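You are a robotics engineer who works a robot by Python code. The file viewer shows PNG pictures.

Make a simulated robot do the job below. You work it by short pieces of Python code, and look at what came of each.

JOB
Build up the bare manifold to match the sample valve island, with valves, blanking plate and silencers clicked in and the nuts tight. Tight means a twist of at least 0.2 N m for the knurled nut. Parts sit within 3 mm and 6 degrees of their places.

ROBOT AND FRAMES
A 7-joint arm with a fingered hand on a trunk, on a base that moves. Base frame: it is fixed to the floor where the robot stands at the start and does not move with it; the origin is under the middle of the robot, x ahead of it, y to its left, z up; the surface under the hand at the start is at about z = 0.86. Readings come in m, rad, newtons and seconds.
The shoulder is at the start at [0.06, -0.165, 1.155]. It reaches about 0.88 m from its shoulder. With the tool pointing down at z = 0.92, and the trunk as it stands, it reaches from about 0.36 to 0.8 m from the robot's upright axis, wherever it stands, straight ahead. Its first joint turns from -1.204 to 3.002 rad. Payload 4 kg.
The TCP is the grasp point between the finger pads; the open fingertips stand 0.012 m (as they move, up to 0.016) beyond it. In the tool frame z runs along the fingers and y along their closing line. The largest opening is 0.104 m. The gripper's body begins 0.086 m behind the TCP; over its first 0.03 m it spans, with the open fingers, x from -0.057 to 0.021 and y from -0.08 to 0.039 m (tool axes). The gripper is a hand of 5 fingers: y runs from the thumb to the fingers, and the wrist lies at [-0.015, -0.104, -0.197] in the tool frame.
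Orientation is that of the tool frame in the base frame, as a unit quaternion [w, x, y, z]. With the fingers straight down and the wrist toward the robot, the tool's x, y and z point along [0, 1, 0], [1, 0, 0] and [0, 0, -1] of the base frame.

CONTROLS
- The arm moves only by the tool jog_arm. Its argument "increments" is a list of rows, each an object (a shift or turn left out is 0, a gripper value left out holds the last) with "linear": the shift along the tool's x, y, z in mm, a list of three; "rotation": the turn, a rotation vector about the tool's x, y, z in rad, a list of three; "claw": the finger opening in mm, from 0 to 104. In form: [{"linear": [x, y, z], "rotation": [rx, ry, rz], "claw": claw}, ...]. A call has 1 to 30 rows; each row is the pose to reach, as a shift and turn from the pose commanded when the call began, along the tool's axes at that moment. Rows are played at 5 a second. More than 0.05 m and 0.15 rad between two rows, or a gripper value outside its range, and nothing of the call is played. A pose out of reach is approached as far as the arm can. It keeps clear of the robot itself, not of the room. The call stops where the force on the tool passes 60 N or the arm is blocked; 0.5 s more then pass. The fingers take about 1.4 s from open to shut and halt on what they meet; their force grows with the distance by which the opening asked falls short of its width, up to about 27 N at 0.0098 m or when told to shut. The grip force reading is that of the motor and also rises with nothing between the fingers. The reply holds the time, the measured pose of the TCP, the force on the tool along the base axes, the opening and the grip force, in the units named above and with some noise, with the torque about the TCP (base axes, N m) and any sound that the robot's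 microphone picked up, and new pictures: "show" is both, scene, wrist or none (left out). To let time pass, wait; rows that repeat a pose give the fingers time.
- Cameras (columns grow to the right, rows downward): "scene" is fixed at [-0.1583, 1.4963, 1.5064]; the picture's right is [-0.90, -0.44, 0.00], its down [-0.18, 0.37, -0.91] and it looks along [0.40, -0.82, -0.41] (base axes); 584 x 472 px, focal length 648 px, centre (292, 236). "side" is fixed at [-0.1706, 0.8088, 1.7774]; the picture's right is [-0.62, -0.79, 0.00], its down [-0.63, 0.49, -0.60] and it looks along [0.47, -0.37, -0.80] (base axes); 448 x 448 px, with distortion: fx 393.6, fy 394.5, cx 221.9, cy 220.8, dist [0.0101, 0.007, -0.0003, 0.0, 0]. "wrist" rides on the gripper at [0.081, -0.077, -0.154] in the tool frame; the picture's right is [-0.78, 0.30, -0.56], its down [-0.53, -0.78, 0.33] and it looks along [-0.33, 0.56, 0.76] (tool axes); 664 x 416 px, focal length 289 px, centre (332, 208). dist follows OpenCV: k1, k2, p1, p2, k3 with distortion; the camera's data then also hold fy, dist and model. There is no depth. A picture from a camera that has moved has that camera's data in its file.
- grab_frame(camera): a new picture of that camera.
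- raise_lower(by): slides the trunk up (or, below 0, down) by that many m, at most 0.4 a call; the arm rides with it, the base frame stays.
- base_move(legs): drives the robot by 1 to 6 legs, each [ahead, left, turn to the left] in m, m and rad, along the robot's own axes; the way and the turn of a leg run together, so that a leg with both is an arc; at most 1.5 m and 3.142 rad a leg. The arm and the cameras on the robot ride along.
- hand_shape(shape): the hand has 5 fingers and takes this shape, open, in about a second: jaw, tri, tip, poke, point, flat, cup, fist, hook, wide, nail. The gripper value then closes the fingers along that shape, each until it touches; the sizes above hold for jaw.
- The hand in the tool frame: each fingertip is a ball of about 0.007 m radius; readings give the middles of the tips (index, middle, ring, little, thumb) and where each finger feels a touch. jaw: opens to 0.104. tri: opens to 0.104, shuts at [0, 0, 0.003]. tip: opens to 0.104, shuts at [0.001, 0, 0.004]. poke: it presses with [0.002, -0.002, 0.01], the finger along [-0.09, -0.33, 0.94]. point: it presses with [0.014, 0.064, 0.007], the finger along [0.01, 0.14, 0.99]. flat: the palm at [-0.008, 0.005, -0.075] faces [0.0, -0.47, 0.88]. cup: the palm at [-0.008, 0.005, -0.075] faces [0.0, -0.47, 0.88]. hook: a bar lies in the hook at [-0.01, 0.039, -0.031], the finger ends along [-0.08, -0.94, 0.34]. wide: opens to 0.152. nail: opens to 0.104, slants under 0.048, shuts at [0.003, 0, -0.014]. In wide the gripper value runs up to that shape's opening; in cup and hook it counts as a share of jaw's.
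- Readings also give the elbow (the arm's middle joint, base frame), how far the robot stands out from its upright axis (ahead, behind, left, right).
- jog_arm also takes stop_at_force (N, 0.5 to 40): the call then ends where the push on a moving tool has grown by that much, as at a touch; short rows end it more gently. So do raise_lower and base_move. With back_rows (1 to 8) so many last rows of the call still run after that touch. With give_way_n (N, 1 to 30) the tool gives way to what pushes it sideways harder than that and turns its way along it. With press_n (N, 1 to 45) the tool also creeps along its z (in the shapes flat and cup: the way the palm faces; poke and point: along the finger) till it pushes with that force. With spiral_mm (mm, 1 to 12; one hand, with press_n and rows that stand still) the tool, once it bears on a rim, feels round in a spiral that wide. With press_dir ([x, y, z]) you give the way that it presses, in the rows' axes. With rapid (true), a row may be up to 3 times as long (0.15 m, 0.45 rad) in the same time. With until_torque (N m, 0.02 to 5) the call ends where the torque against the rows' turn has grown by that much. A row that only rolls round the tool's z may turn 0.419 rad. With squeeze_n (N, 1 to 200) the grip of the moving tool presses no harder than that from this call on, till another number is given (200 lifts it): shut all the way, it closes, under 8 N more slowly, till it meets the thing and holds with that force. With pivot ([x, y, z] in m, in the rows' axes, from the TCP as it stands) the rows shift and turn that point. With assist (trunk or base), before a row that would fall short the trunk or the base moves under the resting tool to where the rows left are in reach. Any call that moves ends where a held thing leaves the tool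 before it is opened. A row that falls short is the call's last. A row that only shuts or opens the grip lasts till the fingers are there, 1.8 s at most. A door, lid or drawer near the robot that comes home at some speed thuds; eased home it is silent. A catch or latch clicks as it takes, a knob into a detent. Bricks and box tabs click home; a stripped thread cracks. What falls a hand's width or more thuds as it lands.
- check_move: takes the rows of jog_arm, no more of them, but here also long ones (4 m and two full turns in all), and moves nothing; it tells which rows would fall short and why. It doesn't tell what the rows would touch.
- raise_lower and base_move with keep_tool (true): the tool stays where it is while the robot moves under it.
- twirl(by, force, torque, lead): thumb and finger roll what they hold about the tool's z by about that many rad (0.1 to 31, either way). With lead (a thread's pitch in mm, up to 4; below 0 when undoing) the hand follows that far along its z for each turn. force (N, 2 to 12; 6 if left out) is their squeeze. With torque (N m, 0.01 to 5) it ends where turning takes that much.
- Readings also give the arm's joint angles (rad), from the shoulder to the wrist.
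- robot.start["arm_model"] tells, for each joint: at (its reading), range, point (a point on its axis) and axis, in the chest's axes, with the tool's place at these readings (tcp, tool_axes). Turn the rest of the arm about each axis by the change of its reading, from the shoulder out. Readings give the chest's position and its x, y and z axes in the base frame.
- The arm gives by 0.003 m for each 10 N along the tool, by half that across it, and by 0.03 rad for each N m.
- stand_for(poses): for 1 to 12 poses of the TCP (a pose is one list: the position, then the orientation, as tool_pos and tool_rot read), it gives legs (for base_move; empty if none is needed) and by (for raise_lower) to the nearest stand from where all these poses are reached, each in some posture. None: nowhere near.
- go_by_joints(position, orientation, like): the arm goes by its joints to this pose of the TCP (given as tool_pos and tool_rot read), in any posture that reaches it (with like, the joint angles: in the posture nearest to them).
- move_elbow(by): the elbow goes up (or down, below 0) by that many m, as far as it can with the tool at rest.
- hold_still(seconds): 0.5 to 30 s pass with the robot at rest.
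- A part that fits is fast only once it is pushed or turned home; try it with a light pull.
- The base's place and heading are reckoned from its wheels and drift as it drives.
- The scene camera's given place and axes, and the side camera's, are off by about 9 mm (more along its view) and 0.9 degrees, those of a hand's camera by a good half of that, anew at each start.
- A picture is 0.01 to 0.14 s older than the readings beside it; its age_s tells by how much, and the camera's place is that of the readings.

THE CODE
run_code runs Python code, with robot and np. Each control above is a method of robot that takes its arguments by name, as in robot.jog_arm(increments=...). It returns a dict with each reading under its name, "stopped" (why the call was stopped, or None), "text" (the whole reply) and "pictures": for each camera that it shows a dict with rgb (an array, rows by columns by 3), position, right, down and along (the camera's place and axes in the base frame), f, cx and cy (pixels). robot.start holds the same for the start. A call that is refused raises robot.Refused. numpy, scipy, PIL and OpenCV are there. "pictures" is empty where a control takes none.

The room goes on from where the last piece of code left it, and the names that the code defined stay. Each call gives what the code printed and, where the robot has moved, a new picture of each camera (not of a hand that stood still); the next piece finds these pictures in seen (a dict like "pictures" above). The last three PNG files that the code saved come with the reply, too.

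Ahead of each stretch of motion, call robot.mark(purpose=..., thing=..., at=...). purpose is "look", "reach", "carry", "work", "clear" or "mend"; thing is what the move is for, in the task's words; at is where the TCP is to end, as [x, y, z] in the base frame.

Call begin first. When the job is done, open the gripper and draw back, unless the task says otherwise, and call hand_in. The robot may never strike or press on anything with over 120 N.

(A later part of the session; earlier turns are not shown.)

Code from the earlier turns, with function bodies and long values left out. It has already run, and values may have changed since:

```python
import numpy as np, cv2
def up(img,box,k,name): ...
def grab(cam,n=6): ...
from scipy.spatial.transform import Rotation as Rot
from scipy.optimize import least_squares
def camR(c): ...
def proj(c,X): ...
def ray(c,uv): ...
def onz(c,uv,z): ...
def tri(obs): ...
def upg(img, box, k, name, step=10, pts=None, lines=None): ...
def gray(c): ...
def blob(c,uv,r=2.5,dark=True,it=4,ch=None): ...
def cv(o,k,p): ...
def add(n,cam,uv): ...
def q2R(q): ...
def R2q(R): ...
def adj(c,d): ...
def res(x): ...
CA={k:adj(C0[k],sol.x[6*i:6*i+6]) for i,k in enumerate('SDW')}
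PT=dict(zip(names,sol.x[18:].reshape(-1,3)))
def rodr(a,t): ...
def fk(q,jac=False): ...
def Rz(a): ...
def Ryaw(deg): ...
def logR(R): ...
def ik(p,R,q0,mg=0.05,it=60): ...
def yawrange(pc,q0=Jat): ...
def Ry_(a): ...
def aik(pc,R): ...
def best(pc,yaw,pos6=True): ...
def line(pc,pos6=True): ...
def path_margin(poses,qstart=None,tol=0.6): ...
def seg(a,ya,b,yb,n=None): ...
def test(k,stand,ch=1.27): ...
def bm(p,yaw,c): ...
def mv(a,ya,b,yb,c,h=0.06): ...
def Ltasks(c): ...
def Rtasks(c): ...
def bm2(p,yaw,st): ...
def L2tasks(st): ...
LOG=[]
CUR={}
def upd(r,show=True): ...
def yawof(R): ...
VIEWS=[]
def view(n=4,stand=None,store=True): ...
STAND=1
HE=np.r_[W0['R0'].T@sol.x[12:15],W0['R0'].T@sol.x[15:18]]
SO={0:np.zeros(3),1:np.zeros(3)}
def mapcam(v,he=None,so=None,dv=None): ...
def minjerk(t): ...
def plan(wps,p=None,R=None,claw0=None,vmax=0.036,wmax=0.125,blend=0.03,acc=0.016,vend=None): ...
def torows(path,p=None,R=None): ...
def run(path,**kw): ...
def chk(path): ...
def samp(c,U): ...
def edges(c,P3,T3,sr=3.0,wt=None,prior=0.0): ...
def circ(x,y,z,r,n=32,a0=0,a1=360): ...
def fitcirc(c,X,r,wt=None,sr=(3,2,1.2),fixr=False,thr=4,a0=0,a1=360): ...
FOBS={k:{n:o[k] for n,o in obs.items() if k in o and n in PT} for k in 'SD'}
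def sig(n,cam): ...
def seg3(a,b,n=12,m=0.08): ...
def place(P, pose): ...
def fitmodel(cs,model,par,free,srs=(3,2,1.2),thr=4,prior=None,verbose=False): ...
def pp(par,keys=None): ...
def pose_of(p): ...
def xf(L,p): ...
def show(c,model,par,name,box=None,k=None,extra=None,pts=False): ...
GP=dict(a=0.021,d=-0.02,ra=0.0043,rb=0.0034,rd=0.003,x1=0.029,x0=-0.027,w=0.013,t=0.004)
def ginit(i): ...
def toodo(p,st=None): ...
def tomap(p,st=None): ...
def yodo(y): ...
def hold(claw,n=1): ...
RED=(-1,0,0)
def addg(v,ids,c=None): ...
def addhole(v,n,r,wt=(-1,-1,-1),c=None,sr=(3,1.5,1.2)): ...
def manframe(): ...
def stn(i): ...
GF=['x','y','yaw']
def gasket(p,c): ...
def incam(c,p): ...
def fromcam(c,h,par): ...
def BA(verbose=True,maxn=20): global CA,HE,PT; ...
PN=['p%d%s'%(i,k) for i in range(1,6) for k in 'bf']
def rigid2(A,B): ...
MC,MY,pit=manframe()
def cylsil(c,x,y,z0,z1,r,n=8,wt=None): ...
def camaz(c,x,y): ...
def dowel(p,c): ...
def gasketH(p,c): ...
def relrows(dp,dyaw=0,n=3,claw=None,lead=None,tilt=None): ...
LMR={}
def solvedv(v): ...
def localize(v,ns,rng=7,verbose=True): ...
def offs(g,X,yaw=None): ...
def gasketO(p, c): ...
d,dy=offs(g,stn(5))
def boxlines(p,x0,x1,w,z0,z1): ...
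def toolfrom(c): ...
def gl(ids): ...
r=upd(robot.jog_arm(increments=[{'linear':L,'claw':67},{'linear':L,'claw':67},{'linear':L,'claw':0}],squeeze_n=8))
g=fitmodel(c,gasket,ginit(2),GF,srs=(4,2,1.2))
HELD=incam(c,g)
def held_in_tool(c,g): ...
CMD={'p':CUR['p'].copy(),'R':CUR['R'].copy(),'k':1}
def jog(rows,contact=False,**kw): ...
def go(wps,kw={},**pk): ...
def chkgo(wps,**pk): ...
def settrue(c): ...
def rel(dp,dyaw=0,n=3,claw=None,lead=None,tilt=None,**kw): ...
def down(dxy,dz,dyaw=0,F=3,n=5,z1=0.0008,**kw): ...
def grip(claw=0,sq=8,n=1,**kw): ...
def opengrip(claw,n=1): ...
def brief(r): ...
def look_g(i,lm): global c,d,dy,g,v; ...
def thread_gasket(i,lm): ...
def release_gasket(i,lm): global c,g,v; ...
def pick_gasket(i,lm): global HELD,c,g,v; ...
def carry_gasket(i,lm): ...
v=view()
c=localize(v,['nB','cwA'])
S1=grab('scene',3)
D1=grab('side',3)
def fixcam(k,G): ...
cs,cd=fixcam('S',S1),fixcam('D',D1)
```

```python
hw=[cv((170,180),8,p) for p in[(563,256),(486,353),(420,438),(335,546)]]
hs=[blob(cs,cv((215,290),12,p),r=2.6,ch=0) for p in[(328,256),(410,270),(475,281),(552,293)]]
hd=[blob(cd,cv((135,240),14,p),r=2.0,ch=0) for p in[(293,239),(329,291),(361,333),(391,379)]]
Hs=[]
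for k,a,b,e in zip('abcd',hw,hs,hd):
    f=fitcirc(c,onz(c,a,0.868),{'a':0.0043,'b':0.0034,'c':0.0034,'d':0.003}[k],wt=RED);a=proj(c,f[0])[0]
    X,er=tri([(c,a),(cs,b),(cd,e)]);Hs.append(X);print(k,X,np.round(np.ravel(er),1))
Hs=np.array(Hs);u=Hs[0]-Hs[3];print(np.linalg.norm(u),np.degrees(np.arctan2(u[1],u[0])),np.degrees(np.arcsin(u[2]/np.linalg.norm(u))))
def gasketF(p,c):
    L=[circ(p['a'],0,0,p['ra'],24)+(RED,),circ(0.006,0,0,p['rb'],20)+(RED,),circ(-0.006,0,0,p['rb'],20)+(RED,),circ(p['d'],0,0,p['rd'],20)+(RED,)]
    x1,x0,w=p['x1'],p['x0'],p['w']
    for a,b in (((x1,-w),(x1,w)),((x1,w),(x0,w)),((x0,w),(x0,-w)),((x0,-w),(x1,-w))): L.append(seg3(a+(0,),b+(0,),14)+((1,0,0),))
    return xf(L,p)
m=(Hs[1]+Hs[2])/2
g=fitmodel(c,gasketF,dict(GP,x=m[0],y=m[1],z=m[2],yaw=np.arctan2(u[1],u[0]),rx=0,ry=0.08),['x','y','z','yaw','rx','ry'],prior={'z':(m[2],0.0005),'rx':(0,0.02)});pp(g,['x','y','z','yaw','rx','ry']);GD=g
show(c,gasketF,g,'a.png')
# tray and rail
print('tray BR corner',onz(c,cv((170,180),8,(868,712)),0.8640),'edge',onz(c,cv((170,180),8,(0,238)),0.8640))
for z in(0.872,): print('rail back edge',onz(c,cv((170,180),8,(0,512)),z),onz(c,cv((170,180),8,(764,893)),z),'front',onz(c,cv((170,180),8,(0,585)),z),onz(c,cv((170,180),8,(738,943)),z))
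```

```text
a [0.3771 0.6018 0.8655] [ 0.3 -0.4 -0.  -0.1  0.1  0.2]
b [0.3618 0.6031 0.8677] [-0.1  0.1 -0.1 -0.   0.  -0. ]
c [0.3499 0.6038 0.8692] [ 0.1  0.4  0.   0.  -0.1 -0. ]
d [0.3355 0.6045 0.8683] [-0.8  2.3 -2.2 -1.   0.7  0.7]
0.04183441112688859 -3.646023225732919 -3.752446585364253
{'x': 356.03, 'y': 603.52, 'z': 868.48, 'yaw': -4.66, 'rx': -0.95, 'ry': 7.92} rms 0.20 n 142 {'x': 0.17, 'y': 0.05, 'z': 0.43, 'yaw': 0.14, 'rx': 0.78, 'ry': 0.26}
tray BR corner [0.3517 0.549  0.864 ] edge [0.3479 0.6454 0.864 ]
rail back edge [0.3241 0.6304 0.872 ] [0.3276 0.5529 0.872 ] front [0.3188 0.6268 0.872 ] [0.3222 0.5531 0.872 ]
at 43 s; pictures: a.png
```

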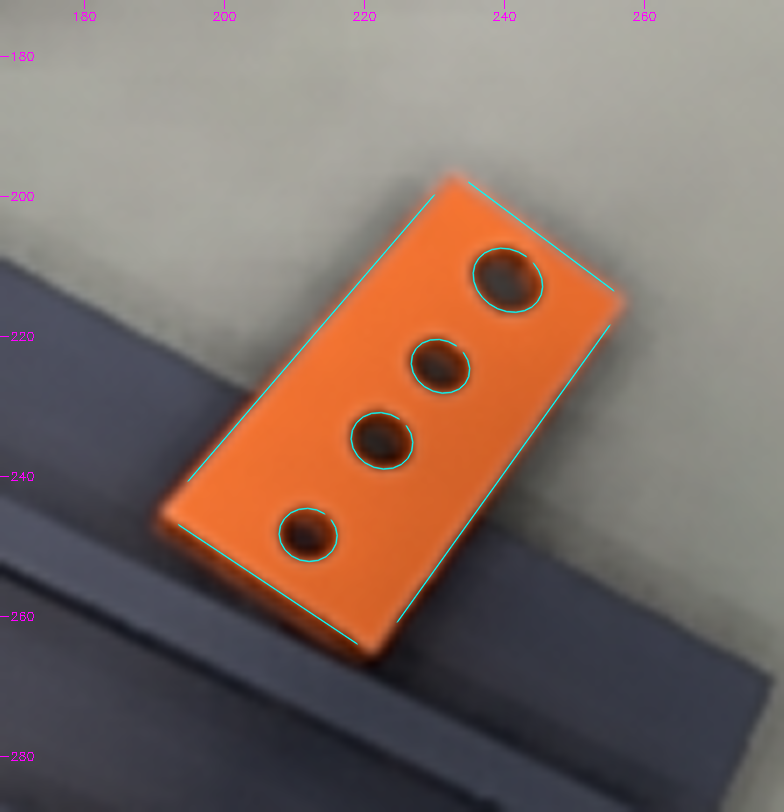

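```python
def pick_gasket(i,lm):
    global HELD,v,c,g
    g=ginit(i);gc=np.array([g['x'],g['y'],g['z']])+Rz(g['yaw'])@[0.001,0,0]
    T=toodo(gc)+[0.0007,0,0.0014];ty=yodo(2.4);a=CUR['p']
    robot.mark(purpose='reach',thing='gasket',at=[float(x) for x in T])
    r=go([(np.r_[a[:2],0.94],ty,70),(np.r_[T[:2],0.935],ty,70),(T+[0,0,0.007],ty,70)][(1 if a[2]>0.93 else 0):],blend=0.025)
    v=view();c=localize(v,gl([i])+lm);settrue(c)
    for k in range(3):
        rel((T-CUR['p'])*([1,1,1] if k==0 else [0,0,1]),0,n=2 if k==0 else 1)
        v=view();c=localize(v,gl([i])+lm);settrue(c);e=CUR['p']-T;print('   at',e*1000)
        if -0.001<e[2]<0.0008: break
    r=grip(0,6)
    v=view();c=localize(v,lm) if len(lm)>3 else mapcam(v,dv=v_prev_dv(v));g=fitmodel(c,gasket,ginit(i),GF,srs=(4,2,1.2));pp(g,GF);HELD=incam(c,g);settrue(c)
    print('in tool',held_in_tool(c,g))
    upg(v['rgb'],(230,190,390,350),5,'a.png',step=20)
    return 0.048<r['width']<0.056
def v_prev_dv(v):
    # the hand has not moved since the last view: keep that view's camera
    w=VIEWS[-2];cw=mapcam(w,he=np.zeros(len(HE)),so=np.zeros(3),dv=w['dv']);dR=cw['R']@v['R0'].T
    v['dv']=np.r_[cw['position']-(v['tp']+dR@(v['p0']-v['tp'])),logR(dR)];return v['dv']
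ok=pick_gasket(4,gl([5])+['nB']);print(ok)
```

```text
t45.9 p [0.2957 0.7475 0.8852] yaw 2.6 tilt [0.32 0.17] F [-0.4, 0.1, -0.2] T [-0.03, 0.01, 0.01] w 0.071 g 0.1 q [ 1.58  0.02 -1.8   1.74 -2.25  1.44 -1.36]  {'turn': [1.745, -1.222]}
   err mm [0.6 0.7 0.6]
loc ['g4a', 'g4b', 'g4c', 'g4d', 'g5a', 'g5b', 'g5c', 'g5d'] rms 0.08 dv [-0.1  0.  -0.6 -1.3  0.1  0.9]
   true-reading [-0.5 -1.4 -0.1] true-cmd [-0.2 -0.9  0.3] [-0.08  0.01 -0.01]
t46.6 p [0.2955 0.7456 0.8807] yaw 2.6 tilt [0.32 0.17] F [0.2, -0.4, -0.6] T [-0.01, 0.0, 0.02] w 0.071 g 0.0 q [ 1.57  0.02 -1.82  1.73 -2.26  1.44 -1.35]  {'turn': [1.745, -1.222]}
   asked [-0.   0.7 -7.5] moved [ 0.3 -0.5 -4.4]
loc ['g4a', 'g4b', 'g4c', 'g4d', 'g5a', 'g5b', 'g5c', 'g5d'] rms 0.07 dv [-1.  -0.3 -0.1 -1.5 -0.4  1.8]
   true-reading [ 0.3  0.2 -1.7] true-cmd [ 0.4 -1.   0.5] [-0.1   0.01 -0.07]
   at [ 0.6068 -1.0117  1.3433]
t47.0 p [0.2958 0.7467 0.8781] yaw 2.6 tilt [0.32 0.17] F [0.4, -0.8, -0.2] T [-0.02, 0.03, 0.0] w 0.071 g 0.0 q [ 1.57  0.02 -1.82  1.73 -2.26  1.43 -1.35]  {'turn': [1.745, -1.222]}
   asked [-0.   0.  -1.3] moved [ 0.   0.9 -0.9]
loc ['g4a', 'g4b', 'g4c', 'g4d', 'g5a', 'g5b', 'g5c', 'g5d'] rms 0.08 dv [-1.3 -0.5 -0.5 -0.7 -0.3 -0.8]
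   true-reading [-0.5 -0.8 -0.5] true-cmd [-0.3 -0.5  0. ] [-0.06  0.02  0.01]
   at [ 0.1633 -0.9216 -0.0069]
t48.3 p [0.296  0.7464 0.8784] yaw 2.6 tilt [0.16 0.  ] F [0.2, -0.4, 1.0] T [0.0, 0.03, 0.0] w 0.0518 g 6.2 q [ 1.57  0.02 -1.82  1.73 -2.26  1.43 -1.35]  {'mean force': [0.08, 0.08, -0.06], 'touch': [[0.0084, 0.0257, 0.0041], [-0.0096, 0.0259, 0.0045], None, None, [0.0, -0.0303, 0.0021]], 'turn': [1.745, -1.222]}
   tips [[0.0095, 0.0326, 0.0038], [-0.0089, 0.0321, 0.0037], [-0.0253, -0.0071, -0.0558], [-0.0363, -0.008, -0.0623], [-0.0007, -0.0361, 0.0033]]
loc ['g5a', 'g5b', 'g5c', 'g5d'] rms 0.07 dv [-1.5 -0.4 -0.3 -0.1 -0.4 -1.5]
{'x': 292.97, 'y': 740.81, 'yaw': 2.06} rms 0.17 n 84 {'x': 0.04, 'y': 0.04, 'yaw': 0.16}
   true-reading [-0.3  0.1 -0.8] true-cmd [ 0.1  0.2 -0.3] [-0.03  0.02 -0.02]
in tool (array([ 0.0007, -0.0026,  0.0013]), np.float64(-0.3546832781434177))
True
at 48 s; pictures: scene, wrist, side, a.png
```

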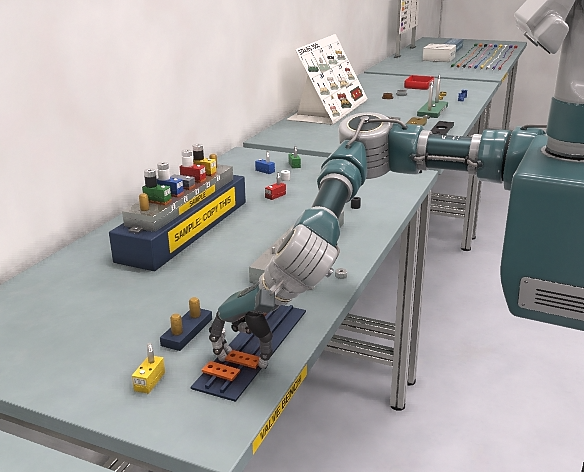

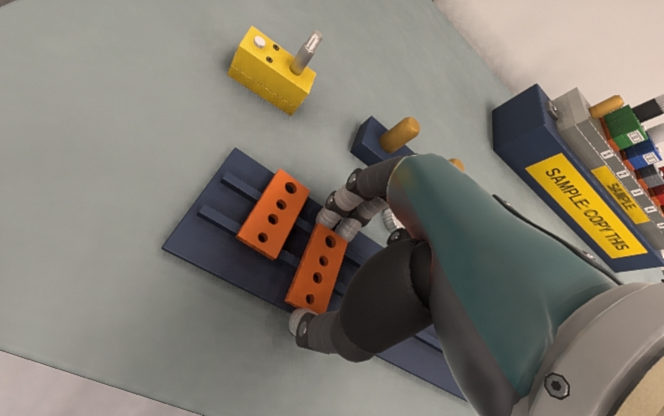

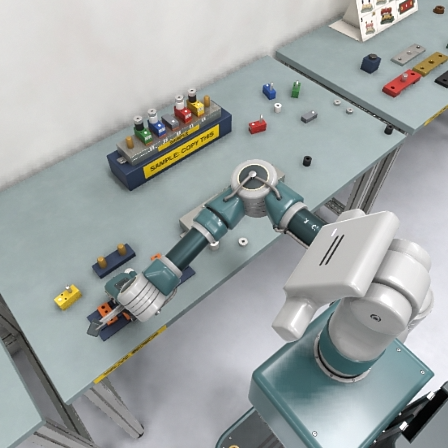

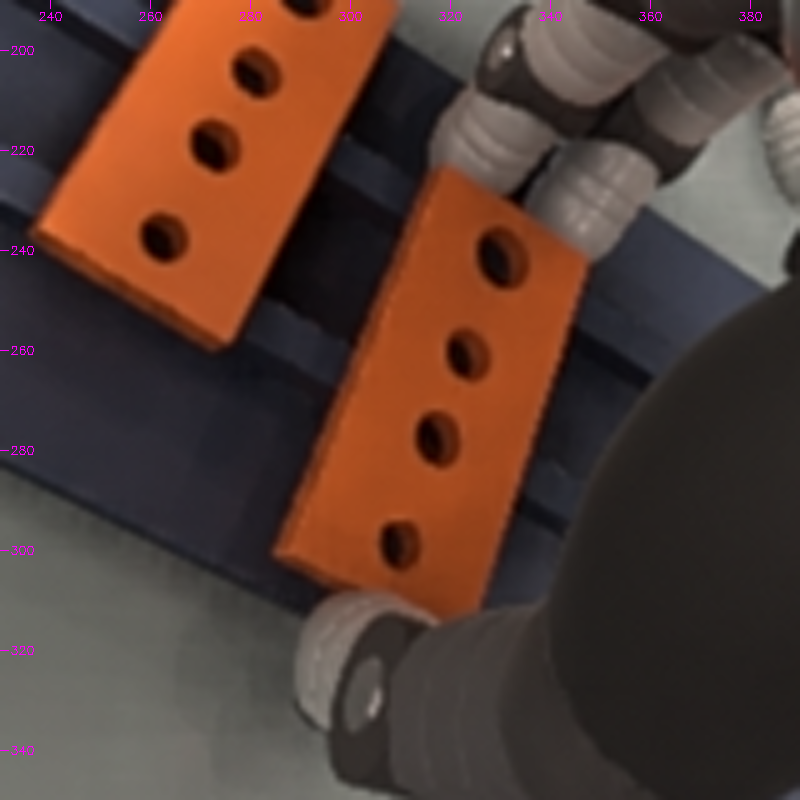

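```python
VY1=v
def carry_gasket(i,lm):
    o,oy=held_in_tool(c,g);ty=yodo(np.degrees(MY))-oy
    T=toodo(stn(i)+[0,0,0.0225])-Ryaw(ty)@o;a=CUR['p']
    robot.mark(purpose='carry',thing='gasket',at=[float(T[0]),float(T[1]),float(T[2]-0.012)])
    r=go([(np.r_[a[:2],0.93],ty),(np.r_[T[:2],0.938],ty),(T,ty)],blend=0.02,acc=0.011)
    if r['stopped']: return False
    look_g(i,lm)
    show(c,gasket,g,'c.png',box=(230,190,390,350),k=5)
    return g['_rms']<0.3 and np.hypot(*d[:2])<0.006
if carry_gasket(3,PN[:4]): thread_gasket(3,PN[:4])
```

```text
t49.8 p [0.3022 0.7243 0.9291] yaw 2.9 tilt [0.16 0.  ] F [0.3, 0.0, 1.6] T [0.0, -0.02, -0.02] w 0.0271 g 0.1 q [ 1.66  0.11 -1.75  1.81 -2.18  1.46 -1.41] STOP:stopped in row 5: the held thing left the tool; the commanded pose is now the measured one {'turn': [5.236, -1.047]}
   err mm [-93.1 404.5   9.7]
at 50 s; pictures: scene, wrist, side
```

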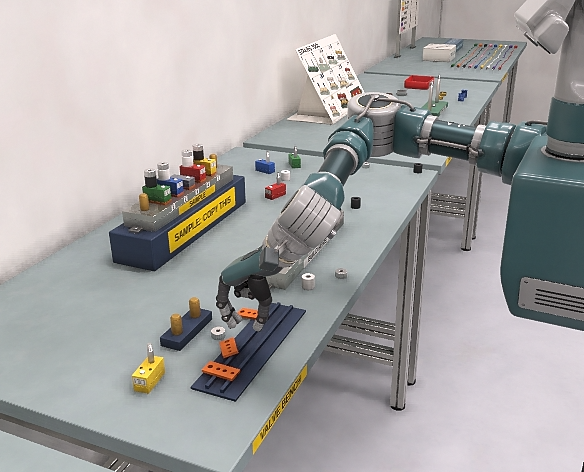

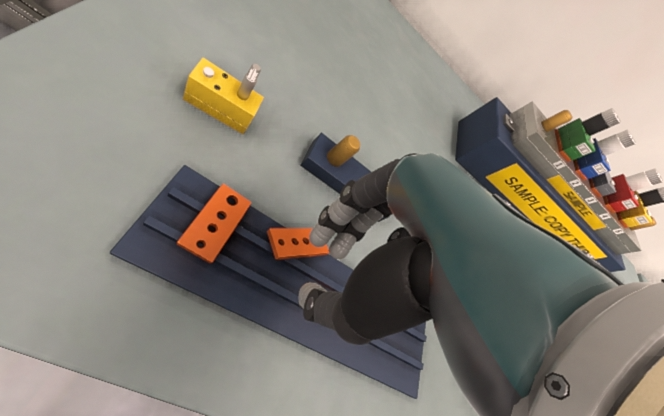

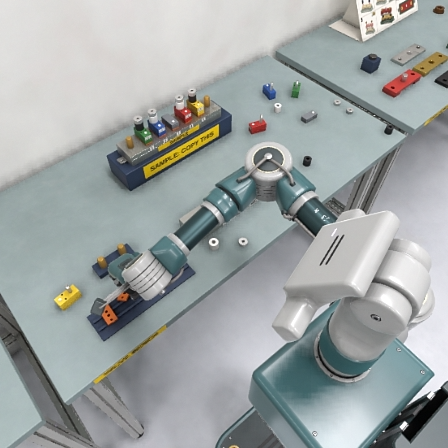

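```python
CMD['p']=CUR['p'].copy();CMD['R']=CUR['R'].copy();CMD['k']=1
v=view();c=localize(v,gl([5]));VY2=v
S1=grab('scene',3);D1=grab('side',3);cs,cd=fixcam('S',S1),fixcam('D',D1)
upg(v['rgb'],(245,195,365,295),9,'a.png')
upg(S1['rgb'],(195,315,275,385),12,'b.png')
upg(D1['rgb'],(85,270,155,335),14,'c.png')
```

```text
loc ['g5a', 'g5b', 'g5d'] rms 0.05 dv [-0.6 -0.3 -0.7 -0.3  0.3 -0.7]
at 50 s; pictures: a.png, b.png, c.png
```

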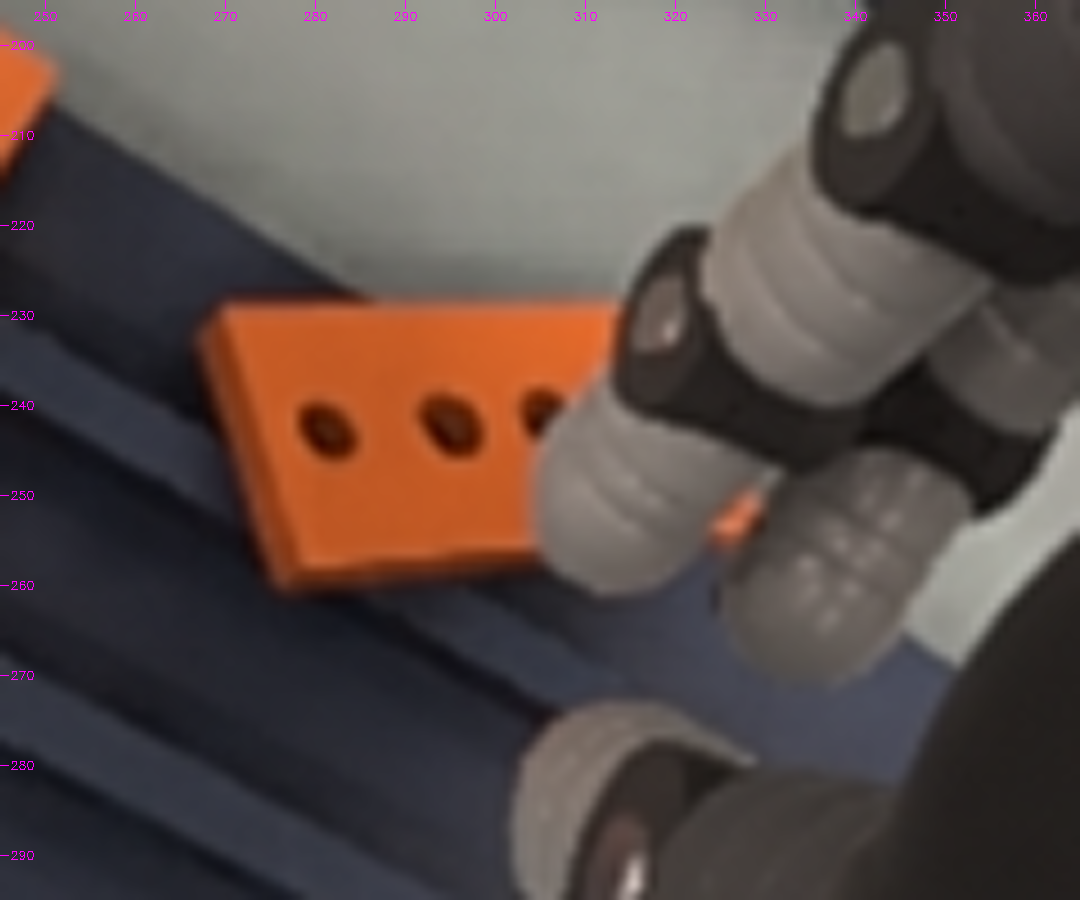

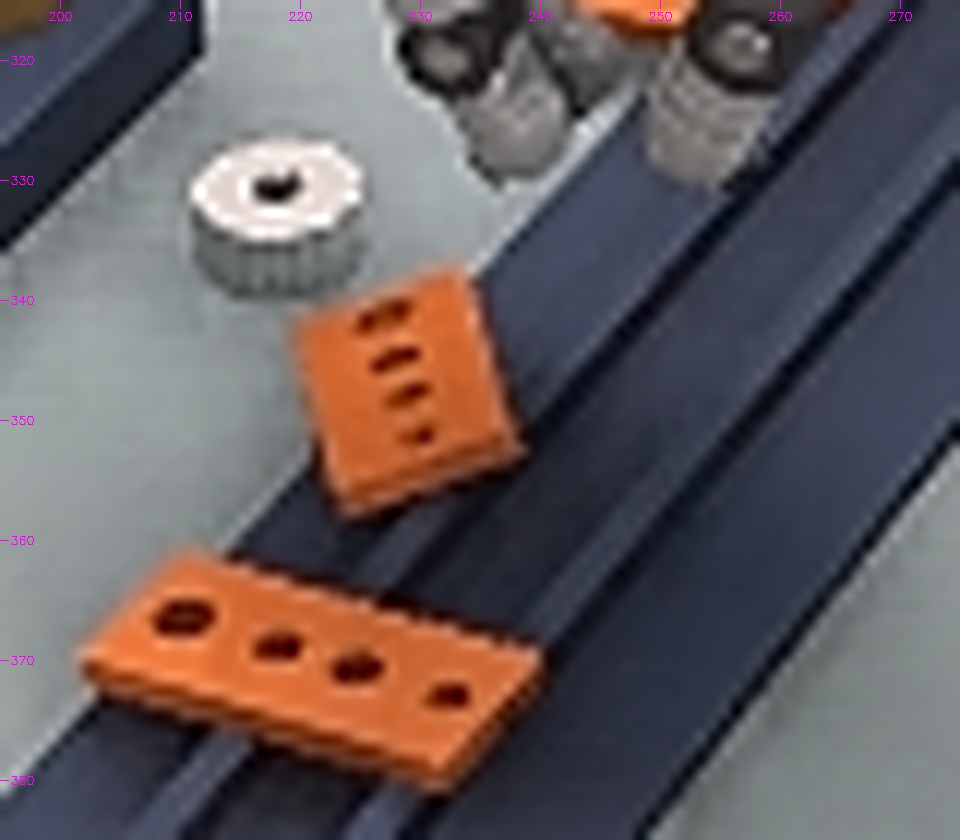

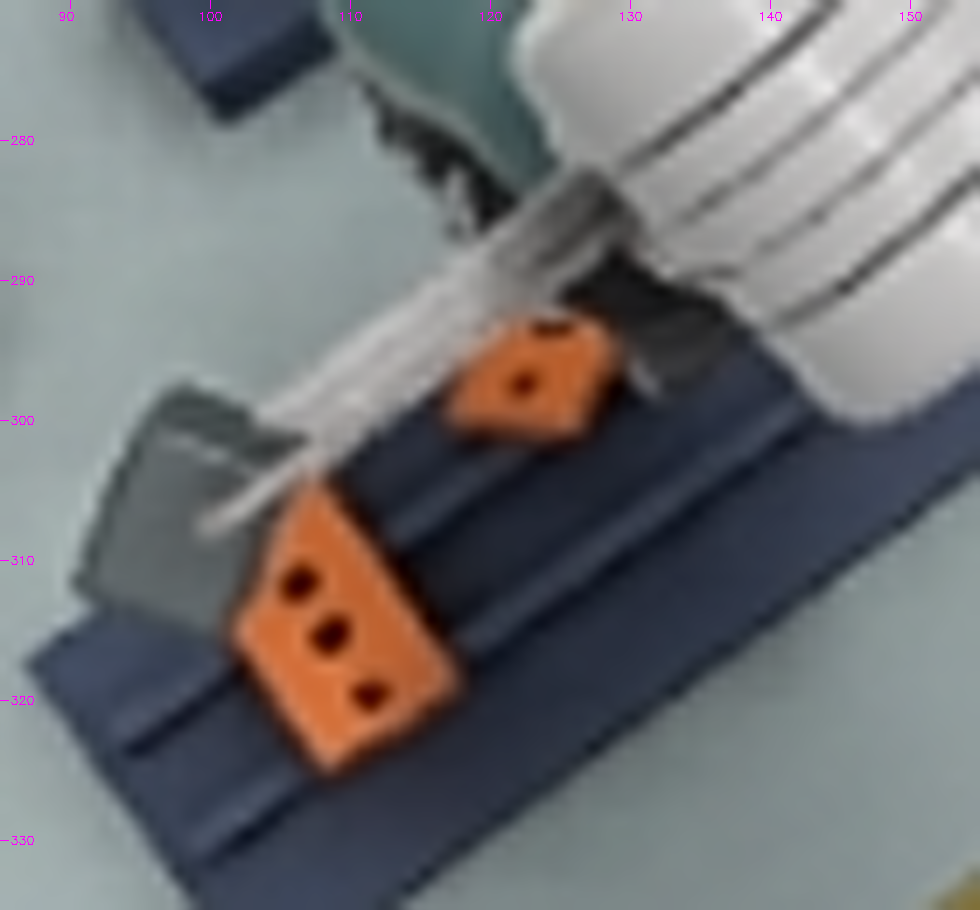

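```python
def pnp(par,free,corr,prior=None):
    # corr: list of (cam, model point, uv, sigma)
    def f(y):
        p=dict(par);p.update(zip(free,y))
        r=[(proj(cc,place(np.array([P],float),pose_of(p))[0])[0]-uv)/sg for cc,P,uv,sg in corr]
        if prior: r.append([(p[k]-a)/b for k,(a,b) in prior.items()])
        return np.concatenate(r)
    so=least_squares(f,[par[k] for k in free],x_scale=1e-2);p=dict(par);p.update(zip(free,so.x));p['_rms']=np.sqrt(np.mean(so.fun**2));p['_n']=len(so.fun)
    p['_sd']=dict(zip(free,np.sqrt(np.diag(np.linalg.inv(so.jac.T@so.jac)))));return p
A=lambda p:cv((245,195),9,p);B=lambda p:cv((195,315),12,p)
corr=[(c,(-0.02,0,0),A((328,431)),.3),(c,(-0.006,0,0),A((451,426)),.3),(c,(-0.027,0.013,0),A((220,304)),.4),(c,(-0.027,-0.013,0),A((298,569)),.4),
(cs,(0.021,0,0),B((383,315)),.3),(cs,(0.006,0,0),B((395,358)),.3),(cs,(-0.006,0,0),B((405,393)),.3),(cs,(-0.02,0,0),B((416,434)),.3),(cs,(0.029,0.013,0),B((292,322)),.5),(cs,(0.029,-0.013,0),B((462,264)),.5),(cs,(-0.027,0.013,0),B((335,495)),.5),(cs,(-0.027,-0.013,0),B((520,432)),.5),(cd,(-0.02,0,0),cv((85,270),14,(524,384)),.3)]
F6=['x','y','z','yaw','rx','ry']
g=pnp(dict(GP,x=0.335,y=0.72,z=0.872,yaw=-0.9,rx=0,ry=0.1),F6,corr);pp(g,F6);GE=g
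for G in(GD,GE): print(place(np.array([[0.029,0.013,-0.004],[0.029,-0.013,-0.004],[-0.027,0.013,-0.004],[-0.027,-0.013,-0.004],[0.001,0.013,-0.004],[0.001,-0.013,-0.004]]),pose_of(G))[0])
im1=show(c,gasketF,g,'a.png');im2=show(cs,gasketF,g,'b.png')
# rails from this view
print('rear rail top edges',[onz(c,A(p),0.8722) for p in[(0,300),(220,440),(560,650)]],[onz(c,A(p),0.8722) for p in[(0,385),(540,700)]])
print('front rail',[onz(c,A(p),0.8722) for p in[(0,655),(450,895)]],[onz(c,A(p),0.8722) for p in[(0,745),(280,895)]])
print('tray edge',[onz(c,A(p),0.8645) for p in[(60,103),(370,297),(950,665)]], PT['nB'])
```

```text
{'x': 336.78, 'y': 718.23, 'z': 872.15, 'yaw': -50.74, 'rx': -11.86, 'ry': 9.08} rms 0.52 n 26 {'x': 0.26, 'y': 0.25, 'z': 0.39, 'yaw': 0.44, 'rx': 1.26, 'ry': 0.62}
[[0.3851 0.6141 0.8603]
 [0.3831 0.5882 0.8607]
 [0.3299 0.6187 0.868 ]
 [0.3278 0.5927 0.8685]
 [0.3575 0.6164 0.8642]
 [0.3554 0.5905 0.8646]]
[[0.3632 0.7039 0.8611]
 [0.3438 0.6875 0.8664]
 [0.3289 0.7473 0.8699]
 [0.3095 0.7309 0.8752]
 [0.3461 0.7256 0.8655]
 [0.3266 0.7092 0.8708]]
rear rail top edges [array([0.3195, 0.7638, 0.8722]), array([0.3196, 0.7411, 0.8722]), array([0.3203, 0.7033, 0.8722])] [array([0.313 , 0.76  , 0.8722]), array([0.3151, 0.7031, 0.8722])]
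front rail [array([0.2933, 0.7484, 0.8722]), array([0.2954, 0.7035, 0.8722])] [array([0.2871, 0.7447, 0.8722]), array([0.288 , 0.7177, 0.8722])]
tray edge [array([0.3426, 0.768 , 0.8645]), array([0.344 , 0.7333, 0.8645]), array([0.3464, 0.6585, 0.8645])] [0.3788 0.6834 0.871 ]
at 50 s; pictures: a.png, b.png
```

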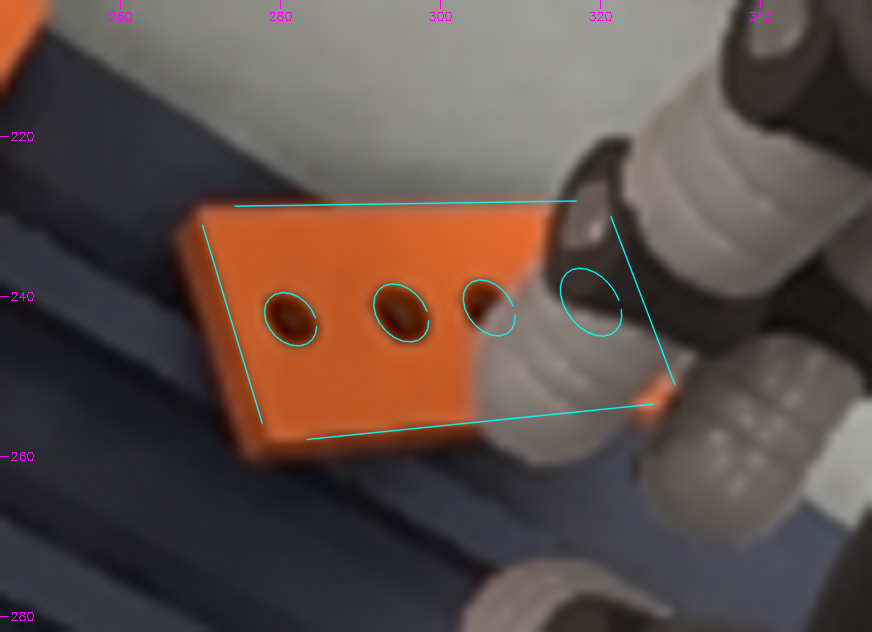

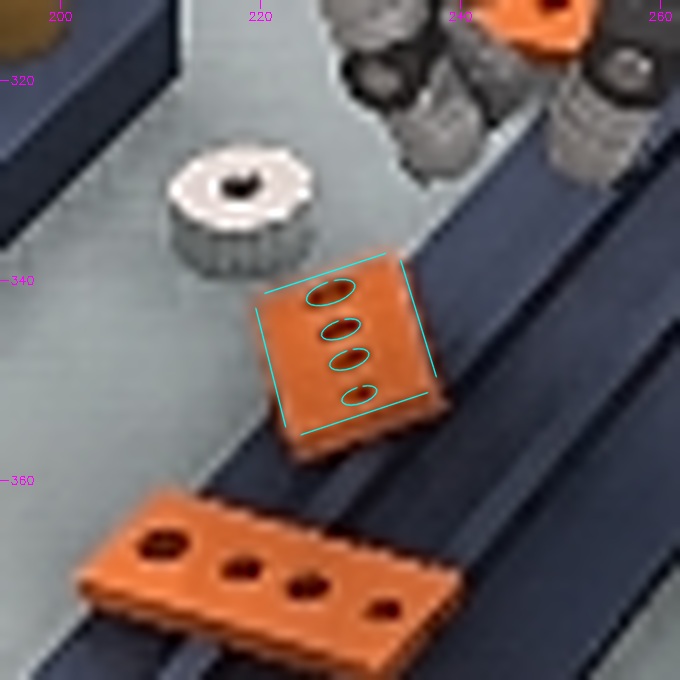

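```python
def Ytasks(st):
    T=[([0.31,0.7825,0.865],-90),([0.31,0.7825,0.93],-90),([0.337,0.718,0.865],-141),([0.337,0.718,0.93],-141),([0.356,0.6035,0.86],-95),([0.356,0.6035,0.93],-95),(np.r_[stn(1)[:2],0.93],-88),(np.r_[stn(3)[:2],0.89],-88),([0.41,0.838,0.88],-82),([0.41,0.838,0.96],-82),([0.302,0.724,0.93],0),([0.302,0.75,0.93],-45)]
    return np.array([bm2(p,y,st) for p,y in T])
out=[]
for ch in (1.158,1.22):
 for hd in (0,12):
  for bx in (-0.13,-0.16,-0.19,-0.22):
    for by in (0.72,0.76,0.8,0.84):
        m=Ytasks((bx,by,hd,ch)); out.append((round(m.min(),2),(bx,by,hd,ch),np.round(m,2)))
out.sort(key=lambda a:-a[0])
for o in out[:10]: print(o)
```

```text
(np.float64(0.3), (-0.19, 0.72, 12, 1.22), array([0.37, 0.34, 0.34, 0.3 , 0.37, 0.33, 0.37, 0.51, 0.3 , 0.3 , 0.33, 0.41]))
(np.float64(0.29), (-0.19, 0.84, 0, 1.22), array([0.38, 0.37, 0.34, 0.29, 0.42, 0.35, 0.49, 0.67, 0.36, 0.36, 0.35, 0.44]))
(np.float64(0.28), (-0.19, 0.76, 12, 1.22), array([0.38, 0.36, 0.35, 0.31, 0.39, 0.31, 0.39, 0.57, 0.36, 0.33, 0.28, 0.41]))
(np.float64(0.28), (-0.22, 0.76, 12, 1.22), array([0.38, 0.35, 0.33, 0.28, 0.39, 0.32, 0.41, 0.59, 0.36, 0.32, 0.38, 0.42]))
(np.float64(0.28), (-0.22, 0.84, 12, 1.22), array([0.36, 0.34, 0.32, 0.28, 0.4 , 0.34, 0.51, 0.7 , 0.41, 0.35, 0.33, 0.41]))
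(np.float64(0.27), (-0.16, 0.8, 0, 1.22), array([0.39, 0.37, 0.35, 0.31, 0.4 , 0.35, 0.42, 0.6 , 0.3 , 0.31, 0.27, 0.44]))
(np.float64(0.27), (-0.19, 0.8, 0, 1.22), array([0.39, 0.36, 0.34, 0.3 , 0.4 , 0.37, 0.47, 0.62, 0.28, 0.27, 0.37, 0.45]))
(np.float64(0.27), (-0.22, 0.8, 12, 1.22), array([0.37, 0.34, 0.33, 0.27, 0.41, 0.33, 0.46, 0.64, 0.38, 0.33, 0.35, 0.42]))
(np.float64(0.26), (-0.22, 0.84, 0, 1.22), array([0.39, 0.37, 0.3 , 0.26, 0.44, 0.37, 0.51, 0.51, 0.32, 0.33, 0.45, 0.48]))
(np.float64(0.25), (-0.19, 0.8, 0, 1.158), array([0.36, 0.35, 0.3 , 0.25, 0.37, 0.31, 0.41, 0.55, 0.28, 0.26, 0.33, 0.46]))
at 50 s; pictures: none, as the robot has not moved
```

```python
def resetcmd():
    CMD['p']=CUR['p'].copy();CMD['R']=CUR['R'].copy();CMD['k']=1;CUR['yaw']+=(yawof(CUR['R'])-CUR['yaw']+180)%360-180
def newstand():
    global STAND
    old=SO[STAND].copy();STAND=max(SO)+1;SO[STAND]=old;resetcmd()
robot.mark(purpose='reach',thing='gasket',at=[0.311,0.788,0.865])
r=upd(robot.base_move(legs=[[0,0.23,0]],keep_tool=True));print(r['robot x, y, heading'],r['chest position'],r['chest axes'][0]);newstand()
r=upd(robot.hand_shape(shape='nail'));print(r['fingertips']);CUR['claw']=104
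v=view();c=mapcam(v)
upg(v['rgb'],(150,30,450,400),3,'a.png',pts=proj(c,[PT[n] for n in gl([5])+['yh1','yh2','tFL','tBL']]),step=20)
```

```text
t55.8 p [0.3038 0.7249 0.9305] yaw 2.9 tilt [0.24 0.09] F [0.2, 0.3, -0.4] T [0.01, 0.02, 0.03] w 0.0001 g 5.7 q [ 1.71  0.82 -1.84  2.21 -2.25  1.27 -1.66]  
[-0.1866, 0.8031, -0.009] [-0.1851, 0.8015, 1.1581] [1.0, -0.0051, -0.0024]
t56.7 p [0.3038 0.7248 0.9306] yaw 2.9 tilt [0.24 0.09] F [0.0, 0.2, -0.6] T [-0.01, 0.0, -0.02] w 0.0948 g 0.1 q [ 1.71  0.82 -1.84  2.21 -2.25  1.27 -1.65]  
[[0.0005, 0.0552, 0.003], [-0.0086, -0.0052, -0.0442], [-0.0248, -0.0068, -0.0564], [-0.0371, -0.0073, -0.0653], [0.0005, -0.0566, 0.0029]]
at 57 s; pictures: scene, wrist, side, a.png
```

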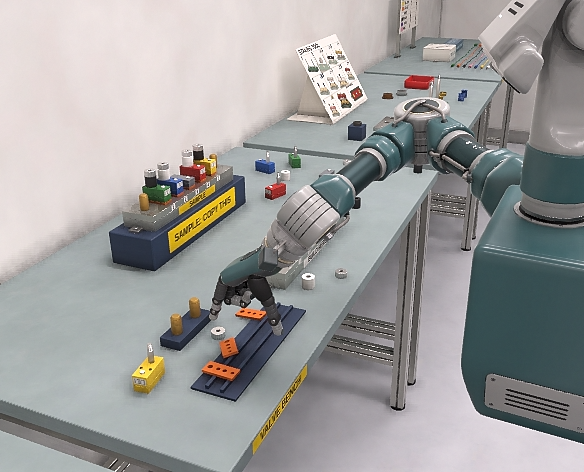

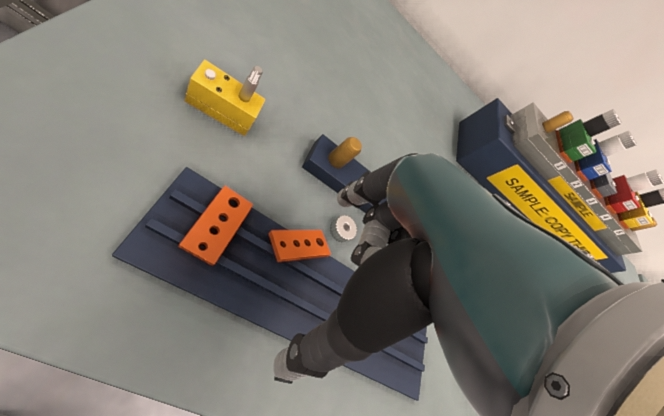

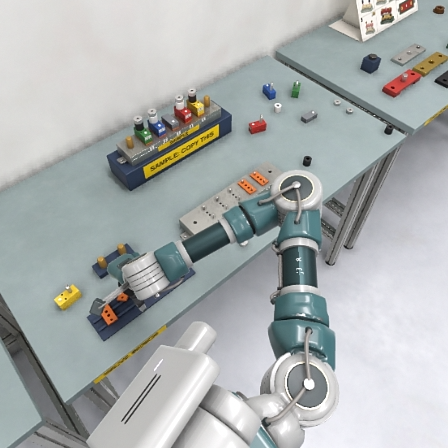

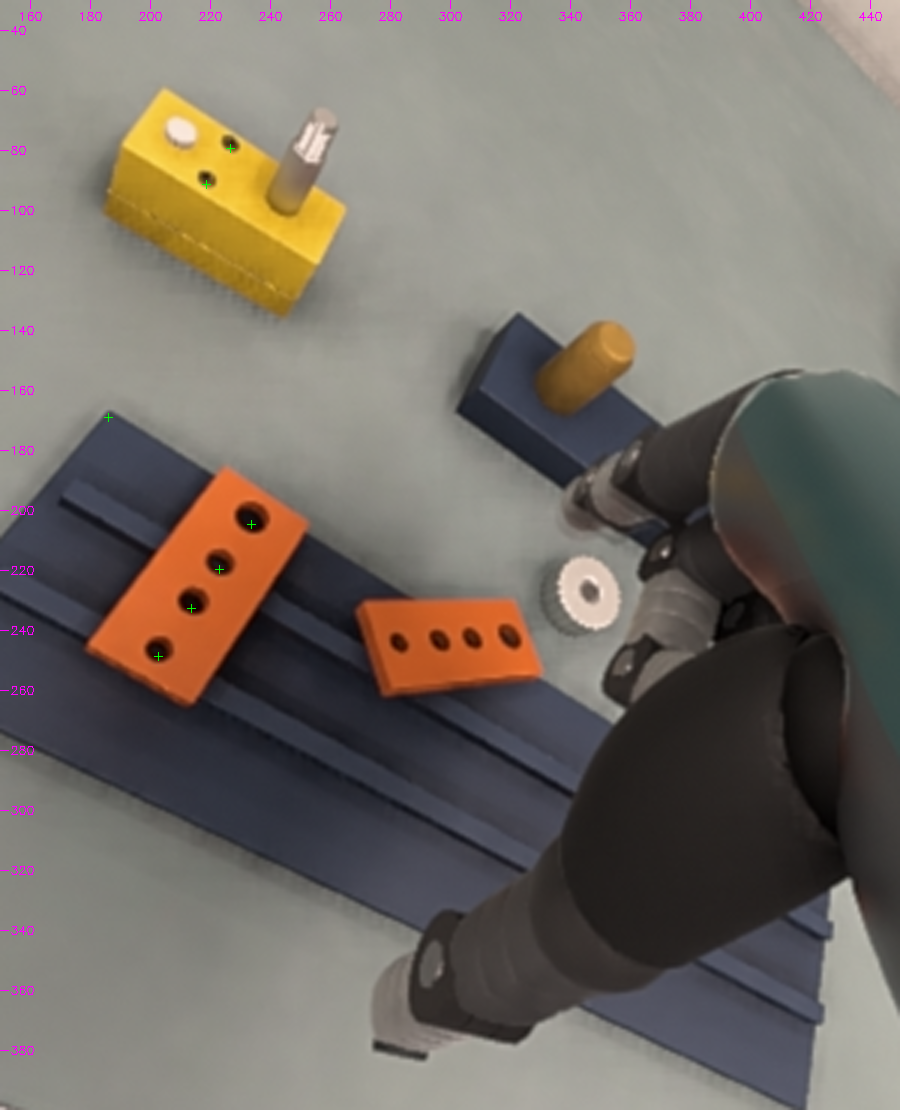

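```python
LMR['yh1']=(0.0022,RED);LMR['yh2']=(0.0022,RED)
def addpt(v,c,n,X,r,wt):
    f=fitcirc(c,X,r,wt=wt,sr=(2.5,1.5,1.2));PT[n]=f[0];LMR[n]=(r,wt);v['obs'][n]=proj(c,f[0])[0];return f
c=localize(v,gl([5])+['nB','yh1','yh2']);VY3=v
g=fitmodel(c,gasketF,GE,F6,prior={'z':(GE['z'],0.0004),'rx':(GE['rx'],0.02),'ry':(GE['ry'],0.012)});pp(g,F6);GE=g
for k,x in zip('abcd',(0.021,0.006,-0.006,-0.02)):
    X=place(np.array([[x,0,0]]),pose_of(GE))[0][0];f=addpt(v,c,'e'+k,X,LMR['g1'+k][0],RED);FOBS['S']['e'+k]=[q[2] for q in corr if q[0] is cs and q[1]==(x,0,0)][0]
def sig(n,cam):
    if cam=='W': return 0.2 if n in LMR else 0.7
    return 0.25 if n[0] in 'pg' else 0.5
BA();MC,MY,pit=manframe();c=mapcam(v,dv=v['dv']);settrue(c)
g=ginit(5);T=toodo([g['x'],g['y'],g['z']]);ty=yodo(np.degrees(g['yaw'])-90);print(T,ty)
wp=[(T+[0,-0.005,0.052],ty+10,40),(T+[0,0,0.036],ty,36)]
chkgo(wp)
```

```text
loc ['g5a', 'g5b', 'g5c', 'g5d', 'nB', 'yh1', 'yh2'] rms 0.15 dv [-1.5 -0.8 -0.8  3.1 -1.8 -0.1]
{'x': 336.62, 'y': 718.08, 'z': 872.12, 'yaw': -50.68, 'rx': -12.93, 'ry': 9.57} rms 0.25 n 138 {'x': 0.2, 'y': 0.13, 'z': 0.38, 'yaw': 0.2, 'rx': 0.48, 'ry': 0.2}
cost 106 dof 593 HE [ 5.7 -1.5  1.6  3.5 -2.3  6.1] +- [0.7 0.7 1.6 1.7 1.5 1.3]
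SO {0: array([0., 0., 0.]), 1: array([-0.3, -6.2, -0.6]), 2: array([-1.3, -6.6, -1.4])}
rms [0.1, 0.11, 0.04, 0.04, 0.04, 0.03, 0.03, 0.03, 0.05, 0.04, 0.02, 0.03, 0.03, 0.03, 0.04, 0.03, 0.02, 0.04, 0.05, 0.04, 0.04, 0.04, 0.04]
dv [[-0.4, -0.0, -0.2, 0.1, -0.1, -0.5], [-0.4, 0.0, -0.1, -0.0, -0.1, -0.1], [0.2, 0.0, -0.1, -0.0, 0.0, -0.1], [-0.0, -0.0, -0.4, 0.4, 0.1, -0.0]]
z {'man': 0.8957, 'gas': 0.8766, 'nut': 0.8716, 'coil': 0.8839, 'dot': 0.8915, 'st': 0.9238, 'tray': 0.8638, 'sil': 0.9121}
   true-reading [-0.3 -0.4 -1. ] true-cmd [-0.3 -0.5 -0.9] [0.04 0.12 0.13]
[0.3114 0.7905 0.8766] -89.59929485226228
16 every row is in reach
fingertips at the last pose, as now bent (base frame): [[0.312, 0.733, 0.911], [0.302, 0.794, 0.96], [0.286, 0.798, 0.968], [0.275, 0.799, 0.975], [0.31, 0.85, 0.911]]
at 57 s; pictures: scene, wrist, side
```

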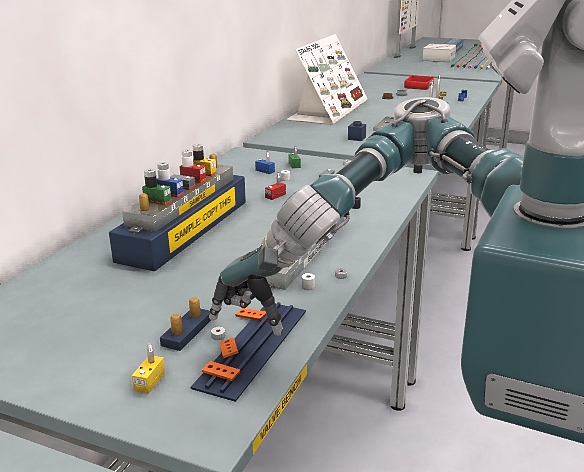

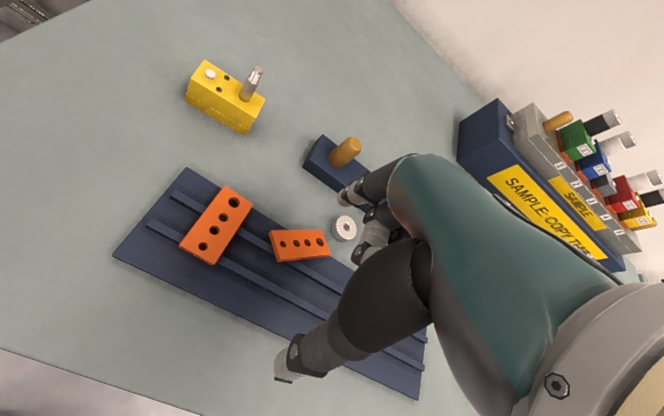

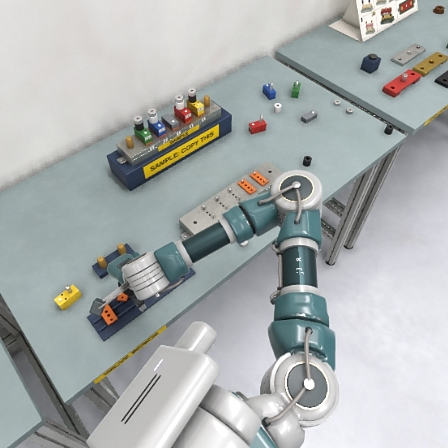

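```python
r=go(wp);print(r['fingertips'])
v=view();c=mapcam(v)
tipsw=lambda v:np.array([tomap(v['tR']@t+v['tp']) for t in v['tips']])
upg(v['rgb'],(230,170,410,370),5,'a.png',pts=list(proj(c,[PT[n] for n in gl([5])+['ea','eb','ec','ed','nB']]))+list(proj(c,tipsw(v))),step=20)
S1=grab('scene',3);upg(S1['rgb'],(170,290,290,400),9,'b.png')
```

```text
t61.0 p [0.3112 0.7915 0.9118] yaw -89.7 tilt [-0.23 -0.23] F [0.1, 0.1, -0.4] T [-0.01, 0.0, -0.04] w 0.0349 g 0.0 q [ 1.77  0.15 -1.95  1.57 -1.51  1.86 -0.22]  {'turn': [3.665, -2.443]}
   err mm [-0.2  1.  -0.8]
[[0.0021, 0.0235, -0.0146], [-0.0088, -0.0039, -0.0482], [-0.0248, -0.0068, -0.0564], [-0.0378, -0.0078, -0.0625], [0.0015, -0.0266, -0.0157]]
at 61 s; pictures: scene, wrist, side, a.png, b.png
```

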